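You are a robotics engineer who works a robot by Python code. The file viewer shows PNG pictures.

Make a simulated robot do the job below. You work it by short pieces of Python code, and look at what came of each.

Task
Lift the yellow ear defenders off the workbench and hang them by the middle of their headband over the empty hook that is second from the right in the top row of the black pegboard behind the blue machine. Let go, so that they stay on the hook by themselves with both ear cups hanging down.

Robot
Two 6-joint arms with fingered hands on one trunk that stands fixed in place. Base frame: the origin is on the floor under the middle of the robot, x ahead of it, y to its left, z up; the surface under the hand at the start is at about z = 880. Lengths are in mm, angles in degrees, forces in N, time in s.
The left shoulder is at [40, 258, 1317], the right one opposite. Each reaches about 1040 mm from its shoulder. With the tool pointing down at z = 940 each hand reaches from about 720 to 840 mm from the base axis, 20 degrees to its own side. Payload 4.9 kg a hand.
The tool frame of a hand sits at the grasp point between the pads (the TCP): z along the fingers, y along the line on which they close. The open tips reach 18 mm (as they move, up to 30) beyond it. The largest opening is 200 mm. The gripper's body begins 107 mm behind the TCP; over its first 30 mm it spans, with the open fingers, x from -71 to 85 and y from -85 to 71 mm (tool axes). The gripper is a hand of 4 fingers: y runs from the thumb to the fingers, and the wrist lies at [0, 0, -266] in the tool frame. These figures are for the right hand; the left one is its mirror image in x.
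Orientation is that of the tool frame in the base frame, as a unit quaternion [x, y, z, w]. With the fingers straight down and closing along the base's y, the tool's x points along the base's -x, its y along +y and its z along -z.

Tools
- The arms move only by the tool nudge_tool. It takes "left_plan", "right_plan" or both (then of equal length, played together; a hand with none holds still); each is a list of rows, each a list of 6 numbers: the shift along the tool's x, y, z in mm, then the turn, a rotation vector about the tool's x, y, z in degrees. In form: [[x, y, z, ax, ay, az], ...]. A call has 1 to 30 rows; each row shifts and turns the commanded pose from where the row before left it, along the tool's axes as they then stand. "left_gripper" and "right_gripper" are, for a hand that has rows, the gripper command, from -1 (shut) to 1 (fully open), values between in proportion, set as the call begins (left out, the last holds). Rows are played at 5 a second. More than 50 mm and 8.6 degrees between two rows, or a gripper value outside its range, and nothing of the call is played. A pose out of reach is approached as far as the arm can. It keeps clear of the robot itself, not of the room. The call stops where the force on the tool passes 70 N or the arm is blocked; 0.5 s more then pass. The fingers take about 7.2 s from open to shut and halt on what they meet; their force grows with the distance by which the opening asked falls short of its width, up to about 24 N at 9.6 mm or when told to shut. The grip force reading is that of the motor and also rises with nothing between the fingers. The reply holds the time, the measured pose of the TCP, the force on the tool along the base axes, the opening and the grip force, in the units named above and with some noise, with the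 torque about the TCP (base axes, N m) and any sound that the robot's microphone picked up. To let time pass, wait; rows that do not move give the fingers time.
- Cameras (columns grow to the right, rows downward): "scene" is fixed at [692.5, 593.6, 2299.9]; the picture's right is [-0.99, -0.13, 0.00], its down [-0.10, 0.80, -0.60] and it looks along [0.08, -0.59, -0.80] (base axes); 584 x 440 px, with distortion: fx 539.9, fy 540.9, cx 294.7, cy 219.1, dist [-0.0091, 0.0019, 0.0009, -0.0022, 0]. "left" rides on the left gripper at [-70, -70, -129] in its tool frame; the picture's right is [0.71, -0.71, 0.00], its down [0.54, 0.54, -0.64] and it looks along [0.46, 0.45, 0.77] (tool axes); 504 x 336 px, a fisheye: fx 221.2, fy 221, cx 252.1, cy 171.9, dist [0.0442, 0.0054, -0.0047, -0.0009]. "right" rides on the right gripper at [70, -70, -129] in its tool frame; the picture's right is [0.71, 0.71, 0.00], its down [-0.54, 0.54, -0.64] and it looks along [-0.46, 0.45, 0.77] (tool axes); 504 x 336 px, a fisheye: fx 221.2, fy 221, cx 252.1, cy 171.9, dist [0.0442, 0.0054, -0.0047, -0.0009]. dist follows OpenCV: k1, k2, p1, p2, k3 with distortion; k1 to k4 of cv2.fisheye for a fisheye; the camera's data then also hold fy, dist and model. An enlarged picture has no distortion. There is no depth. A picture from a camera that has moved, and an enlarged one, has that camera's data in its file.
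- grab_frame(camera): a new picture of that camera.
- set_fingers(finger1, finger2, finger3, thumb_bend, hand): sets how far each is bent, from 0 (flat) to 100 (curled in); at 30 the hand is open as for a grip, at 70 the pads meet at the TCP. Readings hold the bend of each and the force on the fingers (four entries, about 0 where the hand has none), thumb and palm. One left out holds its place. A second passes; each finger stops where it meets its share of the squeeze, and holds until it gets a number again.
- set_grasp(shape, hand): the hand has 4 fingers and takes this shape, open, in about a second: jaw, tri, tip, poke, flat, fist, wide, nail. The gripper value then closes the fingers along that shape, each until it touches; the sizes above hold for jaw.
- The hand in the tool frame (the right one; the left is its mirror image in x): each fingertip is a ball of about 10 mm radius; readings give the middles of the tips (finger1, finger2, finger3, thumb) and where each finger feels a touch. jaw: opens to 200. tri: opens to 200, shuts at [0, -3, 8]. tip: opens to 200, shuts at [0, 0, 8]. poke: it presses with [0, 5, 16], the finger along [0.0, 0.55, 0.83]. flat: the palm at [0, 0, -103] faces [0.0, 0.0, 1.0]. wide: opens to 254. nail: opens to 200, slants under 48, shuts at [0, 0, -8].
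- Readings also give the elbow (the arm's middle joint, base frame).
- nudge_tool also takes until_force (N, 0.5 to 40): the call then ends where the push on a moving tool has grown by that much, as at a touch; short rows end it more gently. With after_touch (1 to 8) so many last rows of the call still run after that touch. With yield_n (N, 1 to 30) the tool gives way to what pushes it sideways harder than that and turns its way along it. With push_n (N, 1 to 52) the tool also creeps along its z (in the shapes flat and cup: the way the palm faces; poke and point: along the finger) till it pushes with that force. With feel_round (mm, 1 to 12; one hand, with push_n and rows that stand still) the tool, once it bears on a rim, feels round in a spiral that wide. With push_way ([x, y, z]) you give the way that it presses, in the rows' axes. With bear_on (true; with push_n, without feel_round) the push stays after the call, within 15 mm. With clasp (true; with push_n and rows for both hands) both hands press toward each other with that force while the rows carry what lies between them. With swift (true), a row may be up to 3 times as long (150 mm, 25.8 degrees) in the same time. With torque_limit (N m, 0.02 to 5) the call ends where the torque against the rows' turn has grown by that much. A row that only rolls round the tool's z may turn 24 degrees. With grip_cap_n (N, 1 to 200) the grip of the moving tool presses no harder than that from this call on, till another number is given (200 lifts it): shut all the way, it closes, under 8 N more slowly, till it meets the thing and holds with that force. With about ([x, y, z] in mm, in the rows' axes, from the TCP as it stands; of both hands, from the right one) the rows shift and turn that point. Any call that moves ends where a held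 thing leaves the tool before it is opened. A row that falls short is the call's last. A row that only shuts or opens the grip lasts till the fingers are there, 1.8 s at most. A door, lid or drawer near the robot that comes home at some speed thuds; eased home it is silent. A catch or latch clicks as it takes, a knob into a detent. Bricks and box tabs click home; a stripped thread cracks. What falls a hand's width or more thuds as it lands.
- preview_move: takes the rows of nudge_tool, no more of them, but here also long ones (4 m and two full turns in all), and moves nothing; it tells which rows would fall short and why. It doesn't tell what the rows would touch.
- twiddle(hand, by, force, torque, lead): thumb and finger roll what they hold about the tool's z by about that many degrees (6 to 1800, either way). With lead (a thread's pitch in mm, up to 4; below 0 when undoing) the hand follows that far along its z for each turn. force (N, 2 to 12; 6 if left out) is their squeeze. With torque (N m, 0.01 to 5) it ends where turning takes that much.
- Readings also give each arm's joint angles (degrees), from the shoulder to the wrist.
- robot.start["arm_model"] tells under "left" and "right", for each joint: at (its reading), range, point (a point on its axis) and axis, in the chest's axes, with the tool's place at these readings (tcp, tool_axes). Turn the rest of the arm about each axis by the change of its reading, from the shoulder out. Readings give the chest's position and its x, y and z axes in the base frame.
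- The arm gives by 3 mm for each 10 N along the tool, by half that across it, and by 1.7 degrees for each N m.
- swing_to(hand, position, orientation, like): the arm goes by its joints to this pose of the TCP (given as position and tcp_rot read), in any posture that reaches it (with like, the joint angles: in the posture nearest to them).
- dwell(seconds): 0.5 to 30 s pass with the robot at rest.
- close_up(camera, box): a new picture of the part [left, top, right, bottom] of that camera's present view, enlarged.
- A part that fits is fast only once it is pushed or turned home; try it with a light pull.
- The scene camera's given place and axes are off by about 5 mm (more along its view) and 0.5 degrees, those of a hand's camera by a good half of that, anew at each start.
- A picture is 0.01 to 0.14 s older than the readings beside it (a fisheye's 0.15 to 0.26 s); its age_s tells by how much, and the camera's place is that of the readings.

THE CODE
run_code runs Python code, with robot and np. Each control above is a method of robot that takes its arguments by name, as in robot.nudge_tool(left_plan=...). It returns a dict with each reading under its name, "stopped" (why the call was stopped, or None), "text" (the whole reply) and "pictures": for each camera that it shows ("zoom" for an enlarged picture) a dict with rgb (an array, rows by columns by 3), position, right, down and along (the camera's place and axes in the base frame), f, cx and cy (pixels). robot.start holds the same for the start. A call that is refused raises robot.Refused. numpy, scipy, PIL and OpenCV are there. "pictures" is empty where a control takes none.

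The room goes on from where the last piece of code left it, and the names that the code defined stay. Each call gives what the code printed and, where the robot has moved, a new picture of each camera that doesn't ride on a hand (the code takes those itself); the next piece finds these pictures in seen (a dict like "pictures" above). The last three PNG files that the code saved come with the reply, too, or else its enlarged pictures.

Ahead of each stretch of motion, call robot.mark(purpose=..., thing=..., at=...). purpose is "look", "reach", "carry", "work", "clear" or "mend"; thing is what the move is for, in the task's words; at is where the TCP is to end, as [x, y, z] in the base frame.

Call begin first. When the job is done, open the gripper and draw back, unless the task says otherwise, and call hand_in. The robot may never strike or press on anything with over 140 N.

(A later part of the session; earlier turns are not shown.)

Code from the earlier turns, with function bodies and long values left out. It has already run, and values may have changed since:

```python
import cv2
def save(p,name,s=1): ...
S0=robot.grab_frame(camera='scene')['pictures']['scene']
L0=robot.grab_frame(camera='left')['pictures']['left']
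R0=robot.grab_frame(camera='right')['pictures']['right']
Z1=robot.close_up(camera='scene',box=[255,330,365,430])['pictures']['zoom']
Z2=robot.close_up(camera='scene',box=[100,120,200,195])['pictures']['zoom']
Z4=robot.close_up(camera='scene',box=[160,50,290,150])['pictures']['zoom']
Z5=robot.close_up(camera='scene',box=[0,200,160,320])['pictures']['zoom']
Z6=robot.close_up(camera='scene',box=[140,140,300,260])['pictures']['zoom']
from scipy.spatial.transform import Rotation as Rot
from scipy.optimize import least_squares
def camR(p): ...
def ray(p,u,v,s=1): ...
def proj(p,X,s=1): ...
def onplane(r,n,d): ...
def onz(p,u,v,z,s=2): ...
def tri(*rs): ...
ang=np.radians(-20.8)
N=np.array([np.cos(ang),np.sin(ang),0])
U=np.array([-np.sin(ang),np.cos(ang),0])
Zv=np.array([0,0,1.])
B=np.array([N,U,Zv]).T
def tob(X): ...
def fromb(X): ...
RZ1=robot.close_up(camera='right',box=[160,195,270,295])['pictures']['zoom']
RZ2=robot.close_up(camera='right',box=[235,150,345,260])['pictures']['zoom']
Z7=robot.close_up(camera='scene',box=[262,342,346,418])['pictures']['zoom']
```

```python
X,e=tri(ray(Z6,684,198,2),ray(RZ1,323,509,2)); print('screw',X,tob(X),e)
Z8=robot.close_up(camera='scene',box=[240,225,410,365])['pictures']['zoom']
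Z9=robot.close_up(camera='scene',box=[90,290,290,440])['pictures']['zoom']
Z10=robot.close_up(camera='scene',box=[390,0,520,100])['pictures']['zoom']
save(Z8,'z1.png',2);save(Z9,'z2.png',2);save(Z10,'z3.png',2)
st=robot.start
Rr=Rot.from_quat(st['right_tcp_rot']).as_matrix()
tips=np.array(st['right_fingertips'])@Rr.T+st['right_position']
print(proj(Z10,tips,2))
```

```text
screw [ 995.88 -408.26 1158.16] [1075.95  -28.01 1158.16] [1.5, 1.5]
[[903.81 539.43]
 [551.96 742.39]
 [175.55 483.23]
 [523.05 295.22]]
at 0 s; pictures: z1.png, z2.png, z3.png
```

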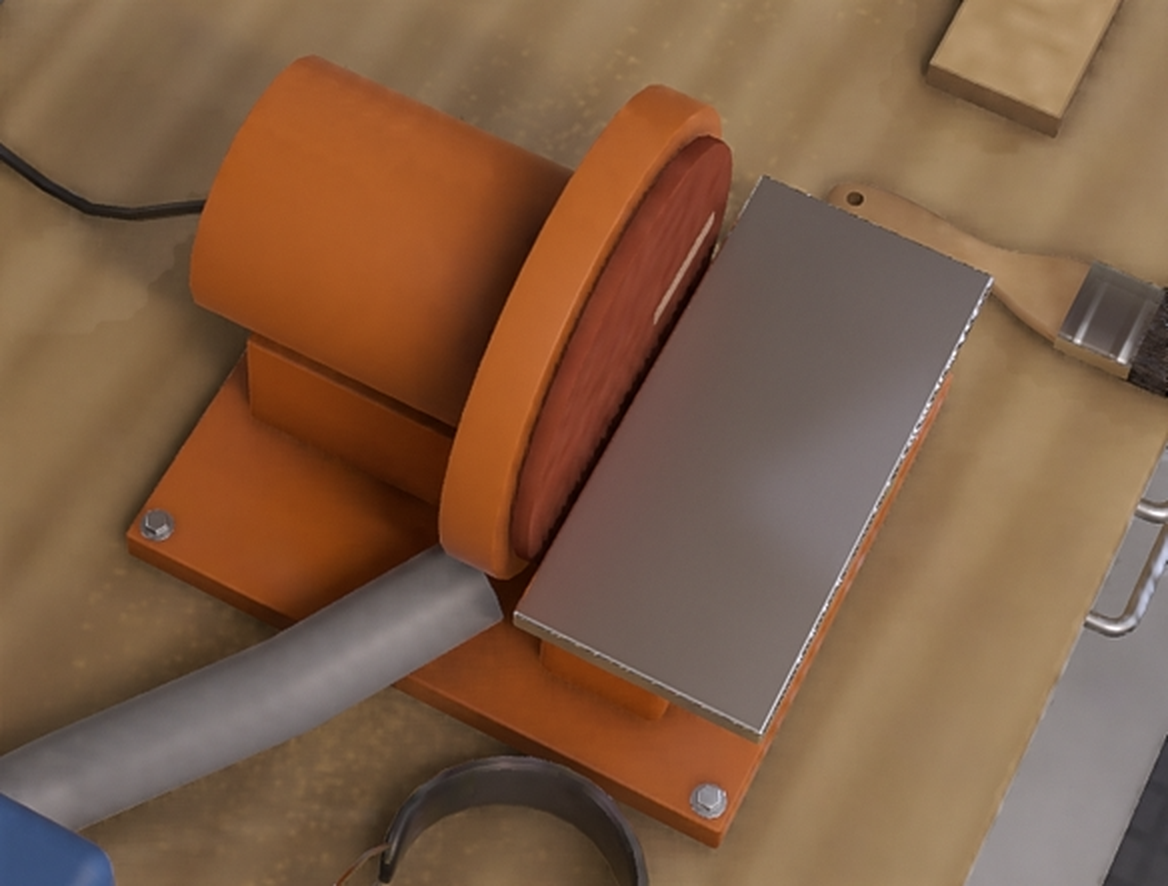

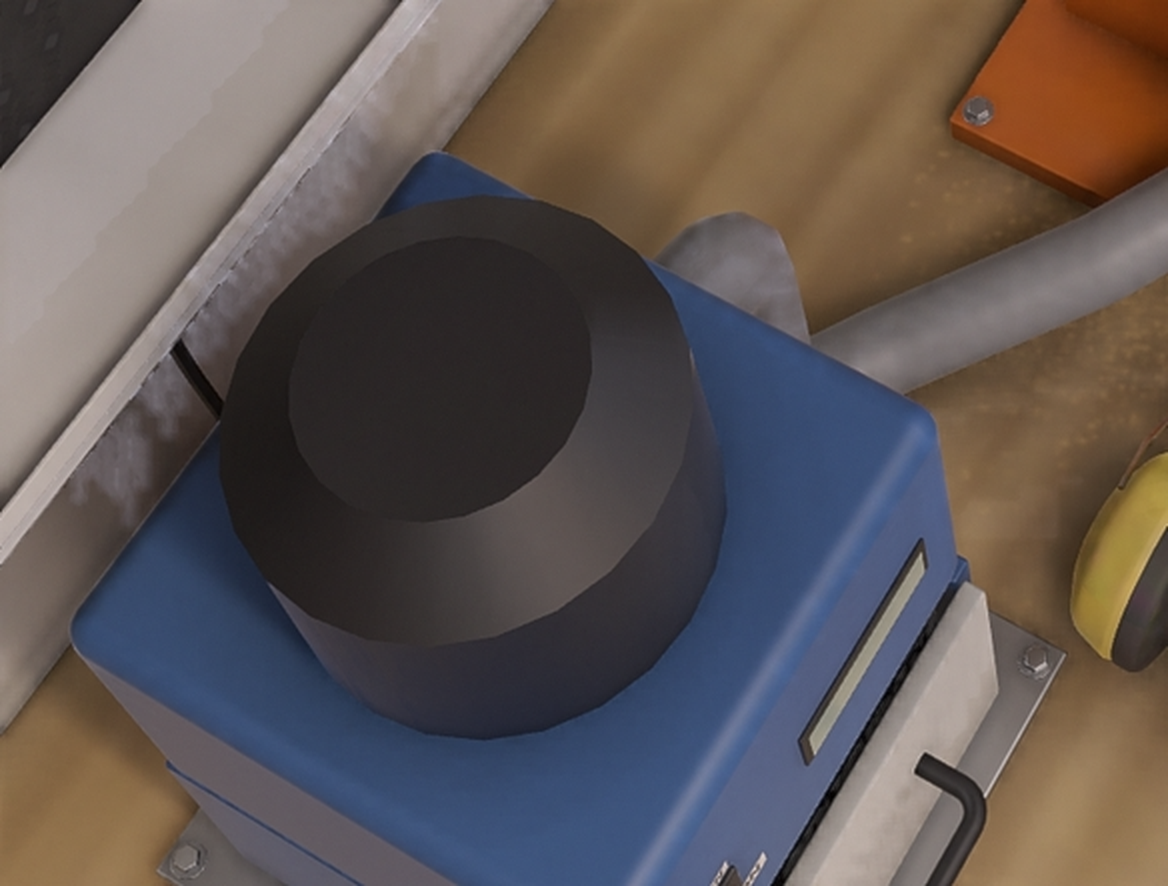

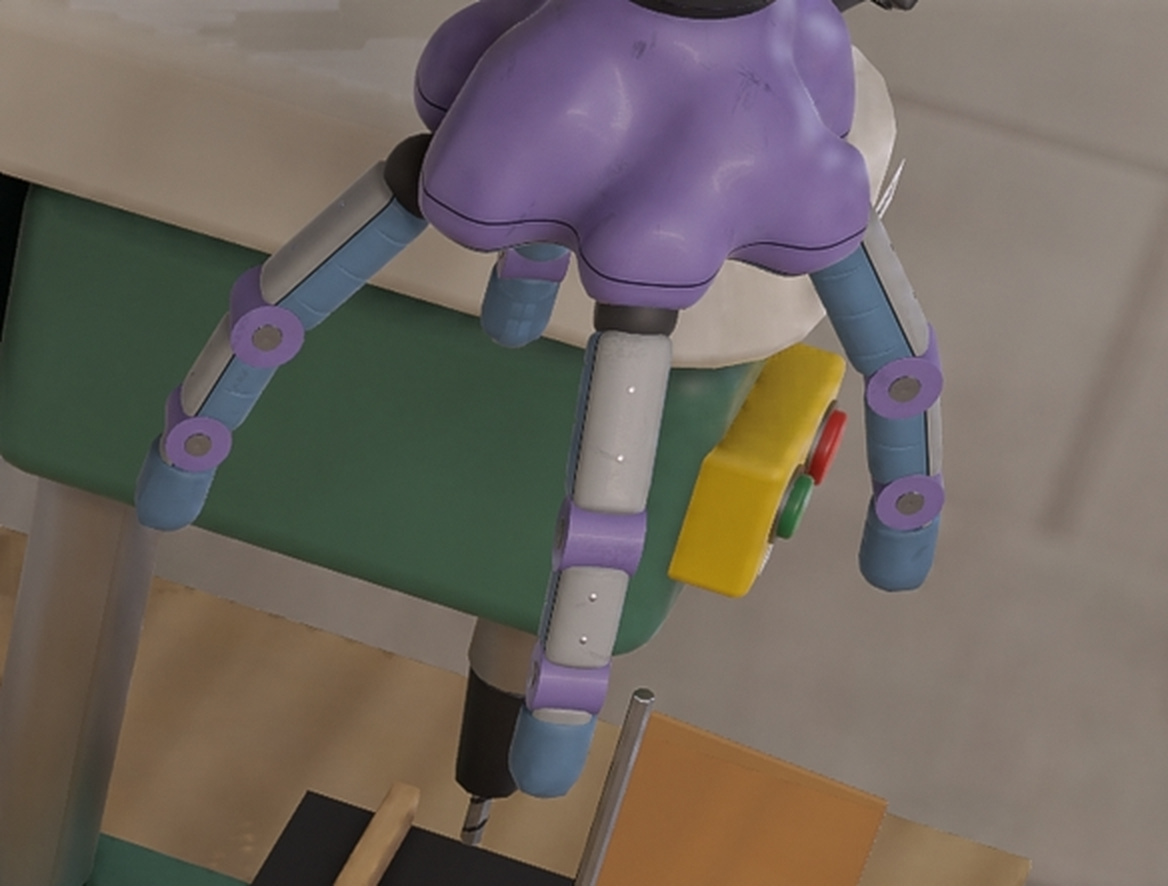

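```python
D=1075
root=onplane(ray(Z2,308,316,2),N,D); print('root',tob(root),root)
u0=root@U
for n,uv in [('bend1',(331,325)),('bend2',(366,407)),('bend3',(738,556)),('tip',(758,501))]:
    X=onplane(ray(Z2,*uv,2),U,u0); print(n,tob(X),X)
for n,a,b in [('table far back',(764,176),(494,316)),('table far front',(991,276),(771,232)),('table near back',(516,613),(646,656)),('brushhole',(855,198),(461,8))]:
    X,e=tri(ray(Z8,*a,2),ray(RZ2,*b,2)); print(n,tob(X),X,e)
print('sander base',tob(onz(Z8,718,848,880)),tob(onz(Z8,130,555,880)))
print('blue plate',tob(onz(Z9,1066,655,884)),tob(onz(Z9,157,868,884)))
for z in (1100,1150,1200,1250):
    print(z,[tob(onz(Z9,*uv,z)) for uv in [(935,412),(437,148),(68,630)]])
for z in (1250,1300,1350,1400):
    print(z,[tob(onz(Z9,*uv,z)) for uv in [(440,378),(290,400),(591,360)]])
print('shelf edge');
for n in (850,900,950): print([tob(onplane(ray(S0,*uv,2),N,n)) for uv in [(0,352),(405,0),(0,322)]])
```

```text
root [1075.    303.15 1539.83] [1112.59  -98.35 1539.83]
bend1 [1070.1   303.15 1540.08] [1108.    -96.61 1540.08]
bend2 [1068.56  303.15 1521.13] [1106.56  -96.06 1521.13]
bend3 [ 990.48  303.15 1524.62] [1033.57  -68.34 1524.62]
tip [ 982.27  303.15 1542.16] [1025.9   -65.42 1542.16]
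table far back [685.93 -26.24 996.43] [ 631.91 -268.11  996.43] [1.9, 1.9]
table far front [574.69 -25.83 996.6 ] [ 528.06 -228.23  996.6 ] [2.1, 2.1]
table near back [686.93 220.64 997.56] [720.51 -37.67 997.56] [1.8, 1.8]
brushhole [ 661.44 -101.6   892.54] [ 582.25 -329.86  892.54] [2.0, 2.0]
sander base [583.72 226.03 880.  ] [880.74 225.89 880.  ]
blue plate [704.45 422.9  884.  ] [1003.8   686.82  884.  ]
1100 [array([ 756.91,  421.49, 1100.  ]), array([1000.3 ,  420.93, 1100.  ]), array([1003.13,  651.75, 1100.  ])]
1150 [array([ 743.56,  437.3 , 1150.  ]), array([ 976.81,  436.76, 1150.  ]), array([ 979.52,  657.97, 1150.  ])]
1200 [array([ 730.21,  453.11, 1200.  ]), array([ 953.32,  452.59, 1200.  ]), array([ 955.91,  664.18, 1200.  ])]
1250 [array([ 716.86,  468.91, 1250.  ]), array([ 929.83,  468.42, 1250.  ]), array([ 932.31,  670.39, 1250.  ])]
1250 [array([ 875.86,  540.04, 1250.  ]), array([ 917.09,  571.27, 1250.  ]), array([ 833.12,  509.59, 1250.  ])]
1300 [array([ 854.94,  552.46, 1300.  ]), array([ 894.2,  582.2, 1300. ]), array([ 814.23,  523.46, 1300.  ])]
1350 [array([ 834.02,  564.88, 1350.  ]), array([ 871.32,  593.13, 1350.  ]), array([ 795.35,  537.33, 1350.  ])]
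1400 [array([ 813.1,  577.3, 1400. ]), array([ 848.44,  604.06, 1400.  ]), array([ 776.46,  551.2 , 1400.  ])]
shelf edge
[array([ 850.  ,  631.62, 1906.47]), array([ 850.  ,  284.66, 1904.81]), array([ 850.  ,  623.75, 1920.15])]
[array([ 900.  ,  611.15, 1858.89]), array([ 900.  ,  222.23, 1857.03]), array([ 900.  ,  602.33, 1874.22])]
[array([ 950.  ,  590.69, 1811.31]), array([ 950.  ,  159.81, 1809.25]), array([ 950.  ,  580.91, 1828.3 ])]
at 0 s; pictures: none, as the robot has not moved
```

```python
for uv in [(265,337),(198,444),(169,496),(904,388),(910,502),(895,555),(425,175)]:
    o,d=ray(Z10,uv[0]+7,uv[1]-16,2)
    yy=-661.1+(0 if uv in[(169,496),(895,555)] else 11)
    X=onplane((o,d),[0,1,0],yy); print(uv,(X-st['right_position'])@Rr)
b=tob(onz(Z1,150,688,890)); print('drawer bottom',b)
print('drawer top',tob(onplane(ray(Z1,130,535,2),U,b[1])),tob(onplane(ray(Z1,100,518,2),U,b[1])))
for n,uv,z in [('Lcush top',(517,313),932),('Lcush bot',(307,698),908),('Rcush top',(737,433),932),('Rcush bot',(532,826),908),('Lcorner bot',(230,615),910),('Lcorner top',(420,288),930),('Rcorner bot',(650,855),910),('Rcorner top',(815,500),930),('Rdome',(775,715),920),('Ldome',(275,420),920)]:
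    print(n,tob(onz(Z7,*uv,z)))
def pose(r,h='left'): return np.array(r[h+'_position'],float),Rot.from_quat(r[h+'_tcp_rot']).as_matrix()
def rows_from(p0,R0_,poses):
    rows=[];p,R=p0,R0_
    for q,Q in poses:
        rows.append([float(v) for v in np.r_[R.T@(q-p),np.degrees(Rot.from_matrix(R.T@Q).as_rotvec())]]); p,R=q,Q
    return rows
p0,Rl0=pose(st)
def frame(z,camdir):
    z=np.array(z,float);z/=np.linalg.norm(z); c=np.array(camdir,float); c=c-z*(c@z); c/=np.linalg.norm(c)
    d=-c; e=np.cross(z,d)   # d=(x+y)/sqrt2, e=(y-x)/sqrt2
    return np.array([(d-e)/2**.5,(d+e)/2**.5,z]).T
for n in (950,965,975,985):
    P=fromb([n,303,1425]); z=P-np.array([40,258,1317.])
    r=robot.preview_move(left_plan=rows_from(p0,Rl0,[(fromb([650,376,1200]),frame([0,0,-1],-U)),(fromb([850,303,1425]),frame(z+[0,0,-400],Zv)),(P,frame(z,Zv))]))
    print(n,np.linalg.norm(z),r['text'])
```

```text
(265, 337) [-92.58  10.88 -57.77]
(198, 444) [-105.48   10.96  -19.56]
(169, 496) [-109.61    0.01    7.48]
(904, 388) [ 92.07  10.89 -57.06]
(910, 502) [104.91  10.96 -18.77]
(895, 555) [109.19   0.02   8.03]
(425, 175) [ -57.9    10.77 -113.85]
drawer bottom [721.28 453.05 890.  ]
drawer top [ 719.87  453.05 1022.54] [ 729.22  453.05 1023.16]
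Lcush top [677.77 330.36 932.  ]
Lcush bot [681.7 421.4 908. ]
Rcush top [621.79 331.61 932.  ]
Rcush bot [625.03 422.51 908.  ]
Lcorner bot [705.32 413.99 910.  ]
Lcorner top [700.15 334.86 930.  ]
Rcorner bot [599.31 416.43 910.  ]
Rcorner top [600.06 336.29 930.  ]
Rdome [587.82 379.68 920.  ]
Ldome [716.12 373.79 920.  ]
950 1011.1368670681701 left hand would fall short: row 1, 2, 3 (row 1: joint 2 at its end (1 is at the shoulder); short by 631.0 mm and 59.0 degrees; another posture of the arm reaches the last pose)
left fingertips at the last pose, as now bent (base frame): [[1021.0, 20.0, 1501.0], [1036.0, 15.0, 1347.0], [988.0, -133.0, 1346.0], [972.0, -128.0, 1501.0]]
965 1026.035818586173 left hand would fall short: row 1, 2, 3 (row 1: joint 2 at its end (1 is at the shoulder); short by 631.0 mm and 59.0 degrees; another posture of the arm reaches the last pose)
left fingertips at the last pose, as now bent (base frame): [[1035.0, 15.0, 1501.0], [1050.0, 10.0, 1347.0], [1002.0, -138.0, 1346.0], [986.0, -133.0, 1501.0]]
975 1035.9700731231126 left hand would fall short: row 1, 2, 3 (row 1: joint 2 at its end (1 is at the shoulder); short by 631.0 mm and 59.0 degrees; another posture of the arm reaches the last pose)
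left fingertips at the last pose, as now bent (base frame): [[1044.0, 11.0, 1501.0], [1059.0, 6.0, 1347.0], [1011.0, -141.0, 1346.0], [996.0, -137.0, 1501.0]]
985 1045.9055807249604 left hand would fall short: row 1, 2, 3 (row 1: joint 2 at its end (1 is at the shoulder); short by 631.0 mm and 59.0 degrees; no clear posture reaches the last pose from here)
left fingertips at the last pose, as now bent (base frame): [[1054.0, 7.0, 1501.0], [1069.0, 3.0, 1347.0], [1020.0, -145.0, 1346.0], [1005.0, -140.0, 1501.0]]
at 0 s; pictures: scene
```

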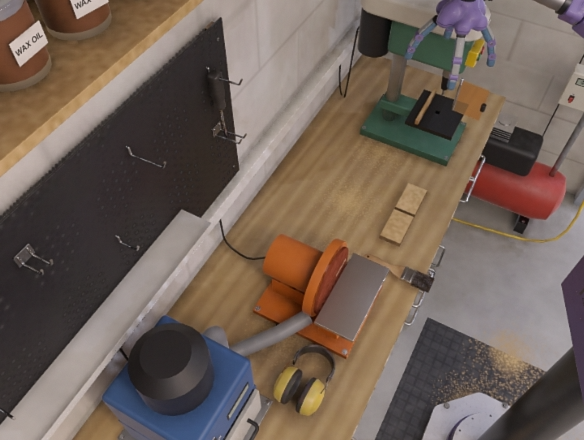

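```python
AM=robot.start['arm_model']; CH=np.array([0,0,1317.])
def rodr(a,t):
    K=np.array([[0,-a[2],a[1]],[a[2],0,-a[0]],[-a[1],a[0],0]]); return np.eye(3)+np.sin(t)*K+(1-np.cos(t))*K@K
def fk(q,h='left',pts=False):
    m=AM[h]; R=np.eye(3); t=np.zeros(3); P=[]
    for i in range(7):
        a=np.array(m['axis'][i],float); p=np.array(m['point'][i],float)
        P.append(R@p+t+CH)
        if np.linalg.norm(a)<.5: continue
        Q=rodr(a/np.linalg.norm(a),np.radians(q[i]-m['at'][i]))
        t=t+R@(p-Q@p); R=R@Q
    T=R@np.array(m['tcp'])+t+CH; A=R@np.array(m['tool_axes']).T
    return (T,A,np.array(P)) if pts else (T,A)
IDX=[0,1,3,4,5,6]
def ik(P,R,q0,h='left'):
    rg=np.array(AM[h]['range'])[IDX]
    def f(x):
        q=np.zeros(7);q[IDX]=x; T,A=fk(q,h); return np.r_[T-P,300*Rot.from_matrix(A@R.T).as_rotvec()]
    s=least_squares(f,np.clip(np.array(q0,float)[IDX],rg[:,0]+.01,rg[:,1]-.01),bounds=(rg[:,0],rg[:,1]),max_nfev=60)
    q=np.zeros(7);q[IDX]=s.x; return q,np.linalg.norm(s.fun)
rng=np.random.default_rng(0)
def allik(P,R,h='left',n=30):
    rg=np.array(AM[h]['range']); out=[]
    for _ in range(n):
        q,e=ik(P,R,rng.uniform(rg[:,0],rg[:,1]),h)
        if e<.5 and all(np.abs(q-o).max()>2 for o in out): out.append(q)
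    return out
for e in (2,10,15,20,25,30,40):
    T,A,P=fk([90,0,0,e,0,0,0],pts=True); print(e,np.linalg.norm(P[5]-P[1]),T,A[:,2],P[3])
for nm,c in [('-U',-U),('+U',U),('-N',-N),('+N',N)]:
    print(nm)
    for q in allik(fromb([652,376,930]),frame([0,0,-1],c)): print('  pick',q,fk(q,pts=True)[2][3])
    ch={'-U':Zv,'+U':-Zv,'-N':-U,'+N':U}[nm]
    for q in allik(fromb([968,303,1425]),frame(N,ch)): print('  hang',q,fk(q,pts=True)[2][3])
```

```text
2 772.1211418852691 [1077.53  258.   1340.17] [ 1.   -0.    0.03] [ 413.2   258.14 1349.69]
10 773.8657127070195 [1072.39  258.01 1432.72] [ 0.98 -0.    0.17] [ 413.2   258.14 1349.69]
15 773.0432281795356 [1062.65  258.01 1489.86] [ 0.97 -0.    0.26] [ 413.2   258.14 1349.69]
20 770.7507059854073 [1047.96  258.01 1545.93] [ 0.94 -0.    0.34] [ 413.2   258.14 1349.69]
25 766.9925234595129 [1028.44  258.01 1600.5 ] [ 0.91 -0.    0.42] [ 413.2   258.14 1349.69]
30 761.7758568124261 [1004.24  258.01 1653.17] [ 0.87 -0.    0.5 ] [ 413.2   258.14 1349.69]
40 747.0096862070214 [ 942.57  258.01 1751.19] [ 0.77 -0.    0.64] [ 413.2   258.14 1349.69]
-U
  pick [ 53.91 -12.19   0.    49.93 124.56 131.61 164.2 ] [ 354.04  179.31 1128.53]
  pick [  53.9   -12.18    0.     49.95   40.69 -131.61   80.32] [ 354.02  179.38 1128.46]
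  hang [ 84.23 -17.53   0.    26.37  15.49 -24.56 130.82] [ 397.36  145.71 1313.77]
+U
  pick [ 53.91 -12.2    0.    49.93 124.56 131.61 -15.8 ] [ 354.04  179.3  1128.53]
  pick [  53.9   -12.19    0.     49.95   40.69 -131.61  -99.68] [ 354.02  179.37 1128.47]
  hang [ 84.24 -17.53   0.    26.37  15.49 -24.56 -49.18] [ 397.37  145.72 1313.8 ]
-N
  pick [ 53.91 -12.19   0.    49.93 124.56 131.6   74.2 ] [ 354.05  179.31 1128.55]
  pick [  53.9   -12.18    0.     49.94   40.69 -131.61   -9.68] [ 354.03  179.37 1128.48]
  hang [ 84.24 -17.53   0.    26.37  15.49 -24.56  40.81] [ 397.37  145.72 1313.78]
+N
  pick [  53.9   -12.19    0.     49.95   40.69 -131.61  170.32] [ 354.01  179.37 1128.45]
  pick [  53.91  -12.2     0.     49.94  124.56  131.61 -105.81] [ 354.03  179.3  1128.52]
  hang [  84.24  -17.53    0.     26.37   15.48  -24.56 -139.18] [ 397.36  145.71 1313.79]
at 0 s; pictures: none, as the robot has not moved
```

```python
qs=np.array(st['left_joint angles'])
def simswing(P,R,qg):
    q,e=ik(P,R,qg); print('goal',q,round(e,2))
    a=fk(qs)[0]; d=(P-a)/np.linalg.norm(P-a)
    for t in np.linspace(0,1,11):
        T,A,PP=fk(qs+(q-qs)*t,pts=True); s=np.clip((T-a)@d,0,np.linalg.norm(P-a))
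        print('  ',round(t,1),T.round(0),tob(T).round(0),A[:,2],round(np.linalg.norm(T-a-d*s)))
simswing(fromb([540,410,1250]),frame([0,0,-1]+.25*N,U),[54,-12,0,50,40,-131,-99])
simswing(fromb([540,410,1250]),frame([0,0,-1]+.25*N,U),[54,-12,0,50,124,131,-15])
simswing(fromb([600,390,1130]),frame([0,0,-1]+.1*N,U),[54,-12,0,50,40,-131,-99])
```

```text
goal [  51.37  -12.17    0.     96.15   63.88 -164.    -80.29] 120.6
   0.0 [ 340.  567. 1559.] [ 117.  650. 1559.] [ 0.  0. -1.] 0
   0.1 [ 411.  636. 1485.] [ 158.  740. 1485.] [ 0.26 -0.09 -0.96] 119
   0.2 [ 526.  643. 1449.] [ 263.  787. 1449.] [ 0.63 -0.28 -0.73] 201
   0.3 [ 629.  629. 1477.] [ 364.  812. 1477.] [ 0.88 -0.41 -0.25] 262
   0.4 [ 690.  651. 1524.] [ 414.  854. 1524.] [ 0.93 -0.26  0.26] 328
   0.5 [ 727.  705. 1514.] [ 429.  917. 1514.] [0.87 0.13 0.48] 388
   0.6 [ 766.  723. 1419.] [ 459.  948. 1419.] [0.82 0.49 0.29] 430
   0.7 [ 804.  645. 1286.] [ 523.  888. 1286.] [ 0.81  0.56 -0.16] 420
   0.8 [ 810.  481. 1190.] [ 586.  737. 1190.] [ 0.75  0.35 -0.57] 328
   0.9 [ 770.  304. 1166.] [ 612.  558. 1166.] [ 0.6   0.09 -0.8 ] 185
   1.0 [ 717.  172. 1201.] [ 609.  415. 1201.] [ 0.49 -0.04 -0.87] 85
goal [ 51.34 -12.26   0.    96.2   95.09 164.   -48.96] 120.61
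   0.0 [ 340.  567. 1559.] [ 117.  650. 1559.] [ 0.  0. -1.] 0
   0.1 [ 349.  513. 1519.] [ 144.  604. 1519.] [ 0.03 -0.55 -0.83] 29
   0.2 [ 334.  476. 1533.] [ 143.  564. 1533.] [-0.1  -0.91 -0.41] 64
   0.3 [ 300.  490. 1568.] [ 107.  565. 1568.] [-0.36 -0.93  0.09] 83
   0.4 [ 271.  559. 1577.] [  55.  619. 1577.] [-0.65 -0.61  0.46] 71
   0.5 [ 276.  652. 1532.] [  26.  708. 1532.] [-0.83 -0.06  0.55] 110
   0.6 [ 334.  721. 1432.] [  56.  793. 1432.] [-0.81  0.49  0.34] 200
   0.7 [ 444.  717. 1306.] [ 160.  828. 1306.] [-0.54  0.84 -0.08] 297
   0.8 [ 576.  612. 1202.] [ 321.  777. 1202.] [-0.13  0.84 -0.52] 319
   0.9 [ 683.  416. 1161.] [ 491.  631. 1161.] [ 0.27  0.51 -0.82] 230
   1.0 [ 717.  172. 1201.] [ 609.  415. 1201.] [ 0.49 -0.04 -0.87] 85
goal [  57.28  -11.55    0.     70.74   67.41 -164.    -76.02] 55.83
   0.0 [ 340.  567. 1559.] [ 117.  650. 1559.] [ 0.  0. -1.] 0
   0.1 [ 408.  647. 1500.] [ 151.  749. 1500.] [ 0.3  -0.1  -0.95] 118
   0.2 [ 518.  678. 1477.] [ 244.  818. 1477.] [ 0.69 -0.26 -0.68] 213
   0.3 [ 616.  702. 1507.] [ 326.  875. 1507.] [ 0.93 -0.32 -0.18] 297
   0.4 [ 674.  761. 1533.] [ 359.  951. 1533.] [ 0.95 -0.09  0.3 ] 381
   0.5 [ 713.  835. 1481.] [ 370. 1034. 1481.] [0.84 0.33 0.42] 459
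   0.6 [ 762.  843. 1339.] [ 413. 1059. 1339.] [0.76 0.64 0.12] 518
   0.7 [ 814.  728. 1175.] [ 502.  970. 1175.] [ 0.7   0.61 -0.38] 500
   0.8 [ 829.  519. 1073.] [ 590.  780. 1073.] [ 0.56  0.31 -0.77] 376
   0.9 [ 793.  305. 1060.] [ 633.  566. 1060.] [ 0.33  0.03 -0.94] 193
   1.0 [ 743.  143. 1106.] [ 643.  397. 1106.] [ 0.18 -0.03 -0.98] 50
at 0 s; pictures: none, as the robot has not moved
```

```python
from scipy.optimize import minimize
Ppre=fromb([600,378,1080]); Rpre=frame(-Zv+.36*N-.08*U,U)
qpre,e=ik(Ppre,Rpre,[54,-12,0,50,40,-131,-99]); print(qpre,e)
def plen(qa,qb,n=12):
    F=[fk(qa+(qb-qa)*t) for t in np.linspace(0,1,n)]
    T=np.array([f[0] for f in F]); L=np.linalg.norm(np.diff(T,axis=0),axis=1).sum()
    A=sum(np.arccos(np.clip((np.trace(F[i][1].T@F[i+1][1])-1)/2,-1,1)) for i in range(n-1))
    d=(T[-1]-T[0]);l=np.linalg.norm(d);d/=l; s=np.clip((T-T[0])@d,0,l); dev=np.linalg.norm(T-T[0]-np.outer(s,d),axis=1).max()
    return L,np.degrees(A),dev,min(T[0,2],T[-1,2])-T[:,2].min()
def cost(x):
    q=np.zeros(7);q[IDX]=x
    a=plen(qs,q); T,A=fk(q)
    L2=np.linalg.norm(T-Ppre); A2=np.degrees(Rot.from_matrix(A.T@Rpre).magnitude())
    return a[0]+L2+1.5*(a[1]+A2)+5*max(0,a[2]-160)+5*max(0,a[3]-30)
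for x0 in ([20,60,100,-30,-50,-130],[20,20,110,10,-80,-110],[10,100,90,-60,-40,-140]):
    s=minimize(cost,x0,method='Powell',bounds=[(-30,90),(-15,140),(20,135),(-150,150),(-150,-40),(-165,165)],options=dict(maxfev=900))
    q=np.zeros(7);q[IDX]=s.x; T,A=fk(q); print(round(s.fun),q,T,A[:,2],np.array(plen(qs,q)),np.array(plen(q,qpre)))
```

```text
[  42.98   -9.91    0.     92.13   74.32 -161.57  -77.51] 2.1501653139290543e-12
1105 [-18.41 140.     0.   135.     1.8  -40.   -14.84] [ 626.9   283.06 1189.16] [ 0.9  -0.18 -0.39] [622.85 138.42  98.9    0.  ] [1160.17  186.39  393.74   50.51]
1330 [  -4.15    7.37    0.    127.03   30.26  -40.   -150.19] [ 657.81  225.15 1125.83] [ 0.98 -0.2  -0.02] [784.59 224.12 134.31   0.  ] [205.12  80.08  52.12  51.52]
1107 [-23.09 139.97   0.   135.    -1.88 -40.   -11.16] [ 615.42  275.03 1146.95] [ 0.87 -0.21 -0.45] [653.53 137.35 109.81   0.  ] [1178.31  190.96  409.35   59.46]
at 0 s; pictures: none, as the robot has not moved
```

```python
for P,pit in [([500,420,1200],20),([500,420,1200],35),([520,410,1170],35),([520,410,1170],45),([500,400,1170],45),([540,390,1150],45),([480,400,1200],40),([540,400,1170],25),([550,385,1130],55)]:
    R=frame(N*np.cos(np.radians(pit))-Zv*np.sin(np.radians(pit)),U)
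    q,e=ik(fromb(P),R,[10,0,0,120,40,-80,-120]); print(P,pit,q,round(e,1),np.array(plen(qs,q,30)),np.array(plen(q,qpre)))
```

```text
[500, 420, 1200] 20 [  11.98   25.28    0.    136.5    58.17  -85.65 -104.16] 0.0 [847.86 237.95 191.72   0.  ] [210.8   55.7   58.44   2.93]
[500, 420, 1200] 35 [  25.55   14.91    0.    131.6    73.27 -123.39  -91.05] 0.0 [979.66 260.23 270.15   0.  ] [178.52  37.3   32.92   0.  ]
[520, 410, 1170] 35 [  22.6     7.07    0.    129.5    63.89 -119.73  -99.66] 0.0 [996.79 260.72 270.19   0.  ] [133.09  36.63  20.11   0.  ]
[520, 410, 1170] 45 [  30.41    2.38    0.    124.38   74.57 -143.39  -86.43] 0.0 [1088.57  274.81  317.77    3.68] [128.45  25.94  13.54   0.  ]
[500, 400, 1170] 45 [  28.58    1.89    0.    128.24   77.79 -147.79  -82.5 ] 0.0 [1082.16  274.4   315.36    4.71] [140.74  25.96  15.14   0.  ]
[540, 390, 1150] 45 [  28.52   -5.68    0.    122.53   62.22 -138.29  -95.8 ] 0.0 [1102.57  274.02  319.93    4.55] [93.19 25.69  2.73  0.  ]
[480, 400, 1200] 40 [  27.97    8.29    0.    133.54   81.46 -143.01  -80.06] 0.0 [1030.15  268.68  295.25    1.72] [181.8   31.53  26.63   0.  ]
[540, 400, 1170] 25 [  16.21    3.95    0.    130.4    52.11  -99.3  -113.43] 0.0 [943.   252.89 228.58   0.  ] [118.01  47.3   12.79   1.48]
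[550, 385, 1130] 55 [  33.47   -9.59    0.    114.78   67.48 -153.85  -86.14] 0.0 [1199.49  285.21  366.14   16.19] [71.16 15.77  1.66  0.  ]
at 0 s; pictures: none, as the robot has not moved
```

```python
P1=fromb([500,400,1200]); pit=15
R1=frame(N*np.cos(np.radians(pit))-Zv*np.sin(np.radians(pit)),U)
q1,e=ik(P1,R1,[10,0,0,120,40,-80,-120]); print(q1,e,np.array(plen(qs,q1,30)))
print('cam',tob(P1+R1@[-70,-70,-129]),tob(R1@[.455,.455,.766]))
simswing(P1,R1,q1)
```

```text
[   7.64   17.85    0.    138.62   51.33  -80.11 -111.19] 8.270609166875303e-13 [837.15 237.   171.59   0.  ]
cam [ 375.4   498.99 1233.39] [ 0.74 -0.64 -0.2 ]
goal [   7.64   17.85    0.    138.62   51.33  -80.11 -111.19] 0.0
   0.0 [ 340.  567. 1559.] [ 117.  650. 1559.] [ 0.  0. -1.] 0
   0.1 [ 399.  589. 1457.] [ 163.  693. 1457.] [ 0.07 -0.12 -0.99] 93
   0.2 [ 475.  556. 1368.] [ 247.  688. 1368.] [ 0.22 -0.33 -0.92] 140
   0.3 [ 548.  480. 1322.] [ 342.  644. 1322.] [ 0.4  -0.59 -0.7 ] 136
   0.4 [ 604.  403. 1325.] [ 422.  591. 1325.] [ 0.54 -0.77 -0.35] 118
   0.5 [ 643.  358. 1355.] [ 474.  564. 1355.] [ 0.66 -0.75  0.04] 134
   0.6 [ 671.  351. 1373.] [ 503.  566. 1373.] [ 0.78 -0.55  0.31] 162
   0.7 [ 688.  354. 1353.] [ 518.  575. 1353.] [ 0.89 -0.3   0.34] 171
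   0.8 [ 689.  333. 1298.] [ 526.  556. 1298.] [ 0.97 -0.16  0.18] 150
   0.9 [ 664.  276. 1239.] [ 523.  494. 1239.] [ 0.98 -0.18 -0.06] 91
   1.0 [ 609.  196. 1200.] [ 500.  400. 1200.] [ 0.9  -0.34 -0.26] 0
at 0 s; pictures: none, as the robot has not moved
```

```python
Rl_cam=Rl0.T@camR(L0); pl_cam=Rl0.T@(L0['position']-p0); print(pl_cam)
def virtcam(P,R):
    c=dict(L0); M=R@Rl_cam; c.update(position=P+R@pl_cam,right=M[:,0],down=M[:,1],along=M[:,2]); return c
hook=fromb([[1075,303,1540],[1068.5,303,1521],[990.5,303,1524.6],[982.3,303,1542]])
for P,pit,yaw in [([520,460,1290],3,0),([520,460,1290],8,-5),([530,450,1280],8,0),([520,430,1260],5,0),([540,440,1260],5,0)]:
    P1=fromb(P); h=N*np.cos(np.radians(yaw))+U*np.sin(np.radians(yaw))
    R1=frame(h*np.cos(np.radians(pit))-Zv*np.sin(np.radians(pit)),U)
    q1,e=ik(P1,R1,[10,0,0,120,40,-80,-120]); print(P,pit,q1,round(e,1),np.array(plen(qs,q1,30)),np.array(plen(q1,qpre)),proj(virtcam(P1,R1),hook,2).round(0).tolist())
```

```text
[ -71.36  -71.56 -129.41]
[520, 460, 1290] 3 [  13.79   39.53    0.    132.56   51.91  -56.07 -105.07] 0.0 [727.44 221.74 124.72   0.  ] [320.84  77.18  91.03   2.18] [[673.0, 202.0], [663.0, 203.0], [678.0, 223.0], [691.0, 226.0]]
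[520, 460, 1290] 8 [  17.17   45.39    0.    129.9    65.26  -58.64 -107.35] 0.0 [752.43 227.07 154.11   0.  ] [315.42  70.61  87.89   0.37] [[707.0, 182.0], [697.0, 182.0], [711.0, 205.0], [723.0, 209.0]]
[530, 450, 1280] 8 [  17.97   30.79    0.    131.75   56.05  -70.07 -107.05] 0.0 [783.22 232.6  157.1    0.  ] [271.86  68.59  65.21   0.  ] [[713.0, 208.0], [703.0, 208.0], [717.0, 229.0], [730.0, 233.0]]
[520, 430, 1260] 5 [  11.41   27.44    0.    134.87   49.86  -63.81 -110.55] 0.0 [769.43 228.54 135.99   0.  ] [257.06  72.05  63.57   2.84] [[706.0, 191.0], [696.0, 191.0], [713.0, 210.0], [726.0, 213.0]]
[540, 440, 1260] 5 [  14.18   24.07    0.    131.11   50.84  -64.63 -114.39] 0.0 [785.73 232.45 144.68   0.  ] [237.93  70.88  51.6    1.9 ] [[708.0, 201.0], [699.0, 201.0], [716.0, 222.0], [729.0, 225.0]]
at 0 s; pictures: none, as the robot has not moved
```

```python
pl_cam=np.array([-70.5,-70.5,-129.])
P1=fromb([520,460,1290]); R1=frame(N*np.cos(np.radians(3))-Zv*np.sin(np.radians(3)),U)
q1,e=ik(P1,R1,[10,0,0,120,40,-80,-120])
robot.mark(purpose='reach',thing='yellow ear defenders',at=[743,121,928])
r=robot.swing_to(hand='left',position=[float(v) for v in P1],orientation=[float(v) for v in Rot.from_matrix(R1).as_quat()],like=[float(v) for v in q1])
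print(r['text'])
L1=robot.grab_frame(camera='left')['pictures']['left']; save(L1,'l.png',2)
c=proj(L1,hook).mean(0); print(c)
LZ1=robot.close_up(camera='left',box=[int(c[0]-42),int(c[1]-42),int(c[0]+42),int(c[1]+42)])['pictures']['zoom']; save(LZ1,'z1.png',2)
print(proj(LZ1,hook,2))
```

```text
time_s: 8.2
left_position: [649.6, 245.5, 1288.8]
left_tcp_rot: [0.608, -0.394, 0.674, -0.143]
left_force: [-0.6, -0.1, -1.0]
left_moment: [-0.02, -0.01, -0.01]
left_opening: 199.7
left_grasp_force: 0.0
left_shape: jaw
left_bend: [30.0, 30.0, 30.0, 30.0]
left_finger forces: [0.1, 0.1, 0.0, 0.1, 0.0, 0.1]
left_fingertips: [[-109.6, -0.1, 8.2], [-0.5, 109.7, 7.8], [110.0, 0.0, 8.2], [-0.6, -110.4, 7.9]]
left_joint angles: [-18.0, 140.2, 0.0, 132.5, 129.3, 53.5, -166.2]
left_elbow: [162.3, 496.6, 1578.0]
right_position: [433.9, -661.0, 1405.2]
right_tcp_rot: [0.0, 1.0, -0.001, 0.0]
right_force: [-0.2, 0.0, 0.0]
right_moment: [-0.02, 0.01, -0.03]
right_opening: 200.0
right_grasp_force: 0.1
right_shape: jaw
right_bend: [30.0, 30.0, 30.0, 30.0]
right_finger forces: [0.0, 0.1, 0.0, 0.0, 0.0, 0.0]
right_fingertips: [[109.7, 0.2, 8.0], [-0.3, 109.2, 8.1], [-109.6, 0.5, 8.3], [-0.1, -109.9, 7.6]]
right_joint angles: [1.0, 130.7, 0.0, 71.2, -97.8, 129.5, 28.8]
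right_elbow: [69.6, -542.7, 1559.9]
chest position: [0.2, -0.3, 1317.0]
chest axes: [[1.0, 0.0, -0.0001], [0.0, 1.0, 0.0], [0.0001, 0.0, 1.0]]
[337.59 105.94]
[[433.44 513.77]
 [380.16 520.01]
 [454.92 618.99]
 [521.74 631.85]]
at 8 s; pictures: scene, l.png, z1.png
```

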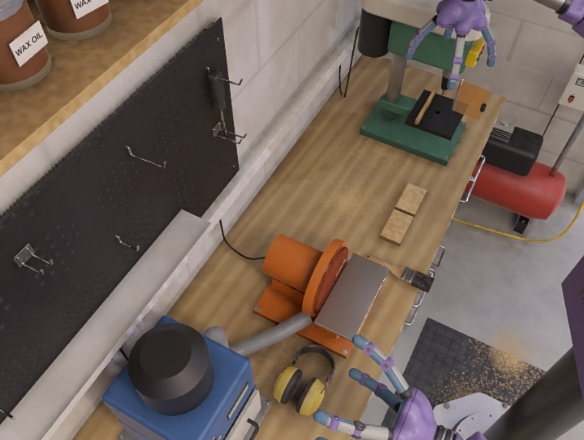

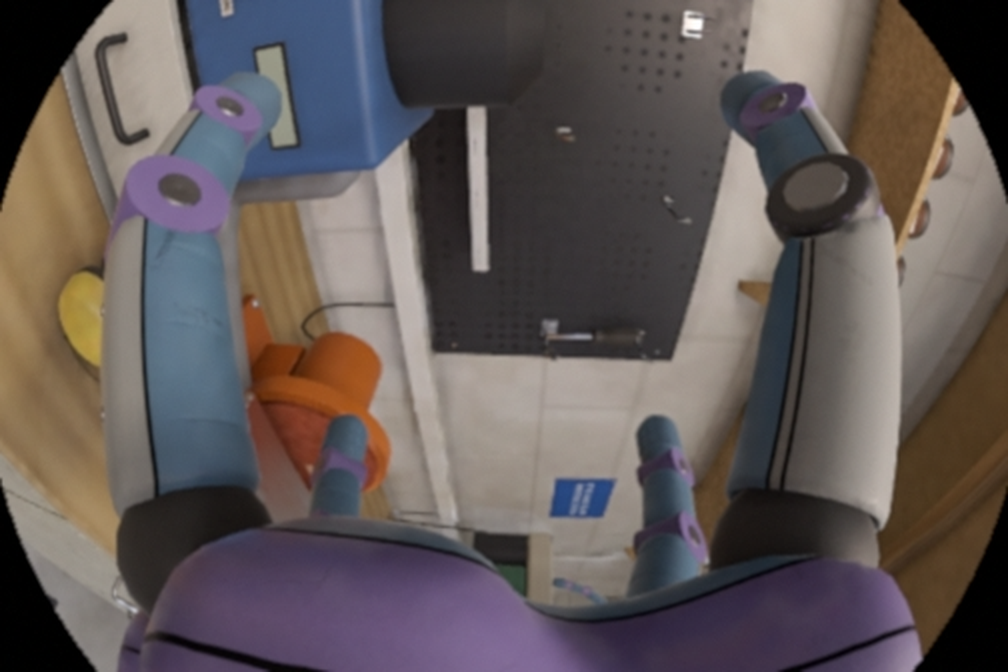

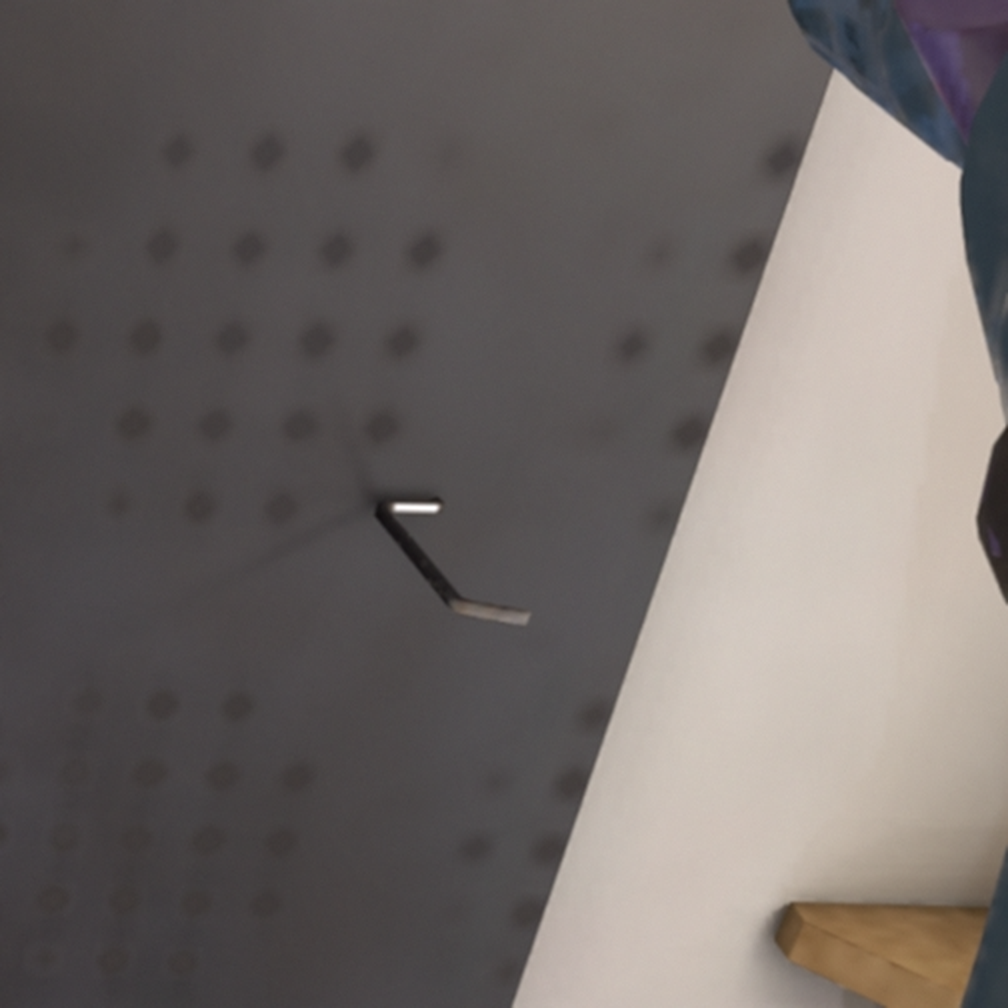

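```python
for n,a,b in [('bend1',(331,325),(440,505)),('bend2',(366,407),(383,508)),('bend3',(738,556),(455,604)),('tip',(758,501),(529,619))]:
    X,e=tri(ray(Z2,*a,2),ray(LZ1,*b,2)); print(n,tob(X),X,e)
r1=r
qc=np.array(r['left_joint angles']); pc,Rc=pose(r); print(fk(qc)[0],pc)
for q in allik(pc,Rc): print(q,fk(q,pts=True)[2][3])
pv=robot.preview_move(left_plan=rows_from(pc,Rc,[(Ppre,Rpre),(fromb([652,376,930]),frame(-Zv,U))])); print(pv['text'])
for P,pit in [([540,400,1220],15),([540,390,1200],25),([560,385,1170],35),([560,385,1150],45),([580,380,1120],55),([600,378,1080],68)]:
    R=frame(N*np.cos(np.radians(pit))-Zv*np.sin(np.radians(pit)),U)
    for q in allik(fromb(P),R,n=20): print(P,pit,q,np.array(plen(qc,q,30)))
S1=robot.close_up(camera='scene',box=[305,325,450,440])['pictures']['zoom']; save(S1,'z1.png',2)
print(proj(S1,np.array(r['left_fingertips'])@Rc.T+pc,2))
LZ2=robot.close_up(camera='left',box=[20,0,130,110])['pictures']['zoom']; save(LZ2,'z2.png',2)
LZ3=robot.close_up(camera='left',box=[10,110,90,200])['pictures']['zoom']; save(LZ3,'z3.png',2)
```

```text
bend1 [1070.23  305.56 1540.46] [1108.99  -94.4  1540.46] [2.1, 2.1]
bend2 [1068.56  305.21 1521.59] [1107.29  -94.14 1521.59] [1.7, 1.7]
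bend3 [ 991.18  305.17 1524.47] [1034.95  -66.69 1524.47] [2.1, 2.1]
tip [ 981.83  305.56 1543.42] [1026.34  -63.01 1543.42] [1.6, 1.6]
[ 649.37  245.32 1289.55] [ 649.6  245.5 1288.8]
[  13.5    39.81    0.    132.45   51.89  -55.32 -105.26] [ 138.74  497.06 1045.89]
[  13.51   39.75    0.    132.47 -157.52   55.39   45.3 ] [ 138.83  496.78 1045.68]
[-18.2  140.28   0.   132.47 -22.42 -53.82  42.38] [ 160.75  496.58 1579.49]
left hand would fall short: row 1, 2 (row 1: joint 2 at its end (1 is at the shoulder); short by 215.0 mm and 61.0 degrees; another posture of the arm reaches the last pose)
left fingertips at the last pose, as now bent (base frame): [[697.0, 221.0, 923.0], [642.0, 75.0, 923.0], [788.0, 21.0, 923.0], [843.0, 166.0, 923.0]]
[540, 400, 1220] 15 [  15.46    6.97    0.    132.96   50.22  -87.46 -115.96] [182.16  54.11  71.64   0.  ]
[540, 390, 1200] 25 [  20.23    0.13    0.    131.29   52.85 -106.82 -110.7 ] [193.08  58.13  67.59   0.  ]
[560, 385, 1170] 35 [  25.33   -6.48    0.    124.53   52.28 -120.2  -107.9 ] [227.21  59.5   56.     1.67]
[560, 385, 1170] 35 [ 25.34  -6.52   0.   124.54 150.19 120.23  -9.98] [879.44 349.19 311.87  36.45]
[560, 385, 1150] 45 [  30.01   -8.43    0.    119.38   57.33 -135.52  -99.32] [257.74  62.51  56.28   7.67]
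[560, 385, 1150] 45 [ 30.01  -8.46   0.   119.38 135.83 135.54 -20.82] [1012.7   342.46  359.01   35.68]
[580, 380, 1120] 55 [  34.71  -11.67    0.    109.63   57.45 -144.46  -94.6 ] [337.8   66.72  95.49  14.97]
[580, 380, 1120] 55 [ 34.71 -11.69   0.   109.63 122.73 144.47 -29.31] [1177.47  334.54  411.75   37.31]
[600, 378, 1080] 68 [ 40.76 -12.91   0.    95.27 109.69 154.15 -37.46] [1383.74  322.76  479.82   37.7 ]
[600, 378, 1080] 68 [  40.76  -12.9     0.     95.27   60.4  -154.14  -86.76] [486.19  77.57 155.33  25.97]
[[131.55 906.61]
 [392.02 377.14]
 [417.54 122.9 ]
 [124.34 709.05]]
at 8 s; pictures: scene, z1.png, z2.png, z3.png
```

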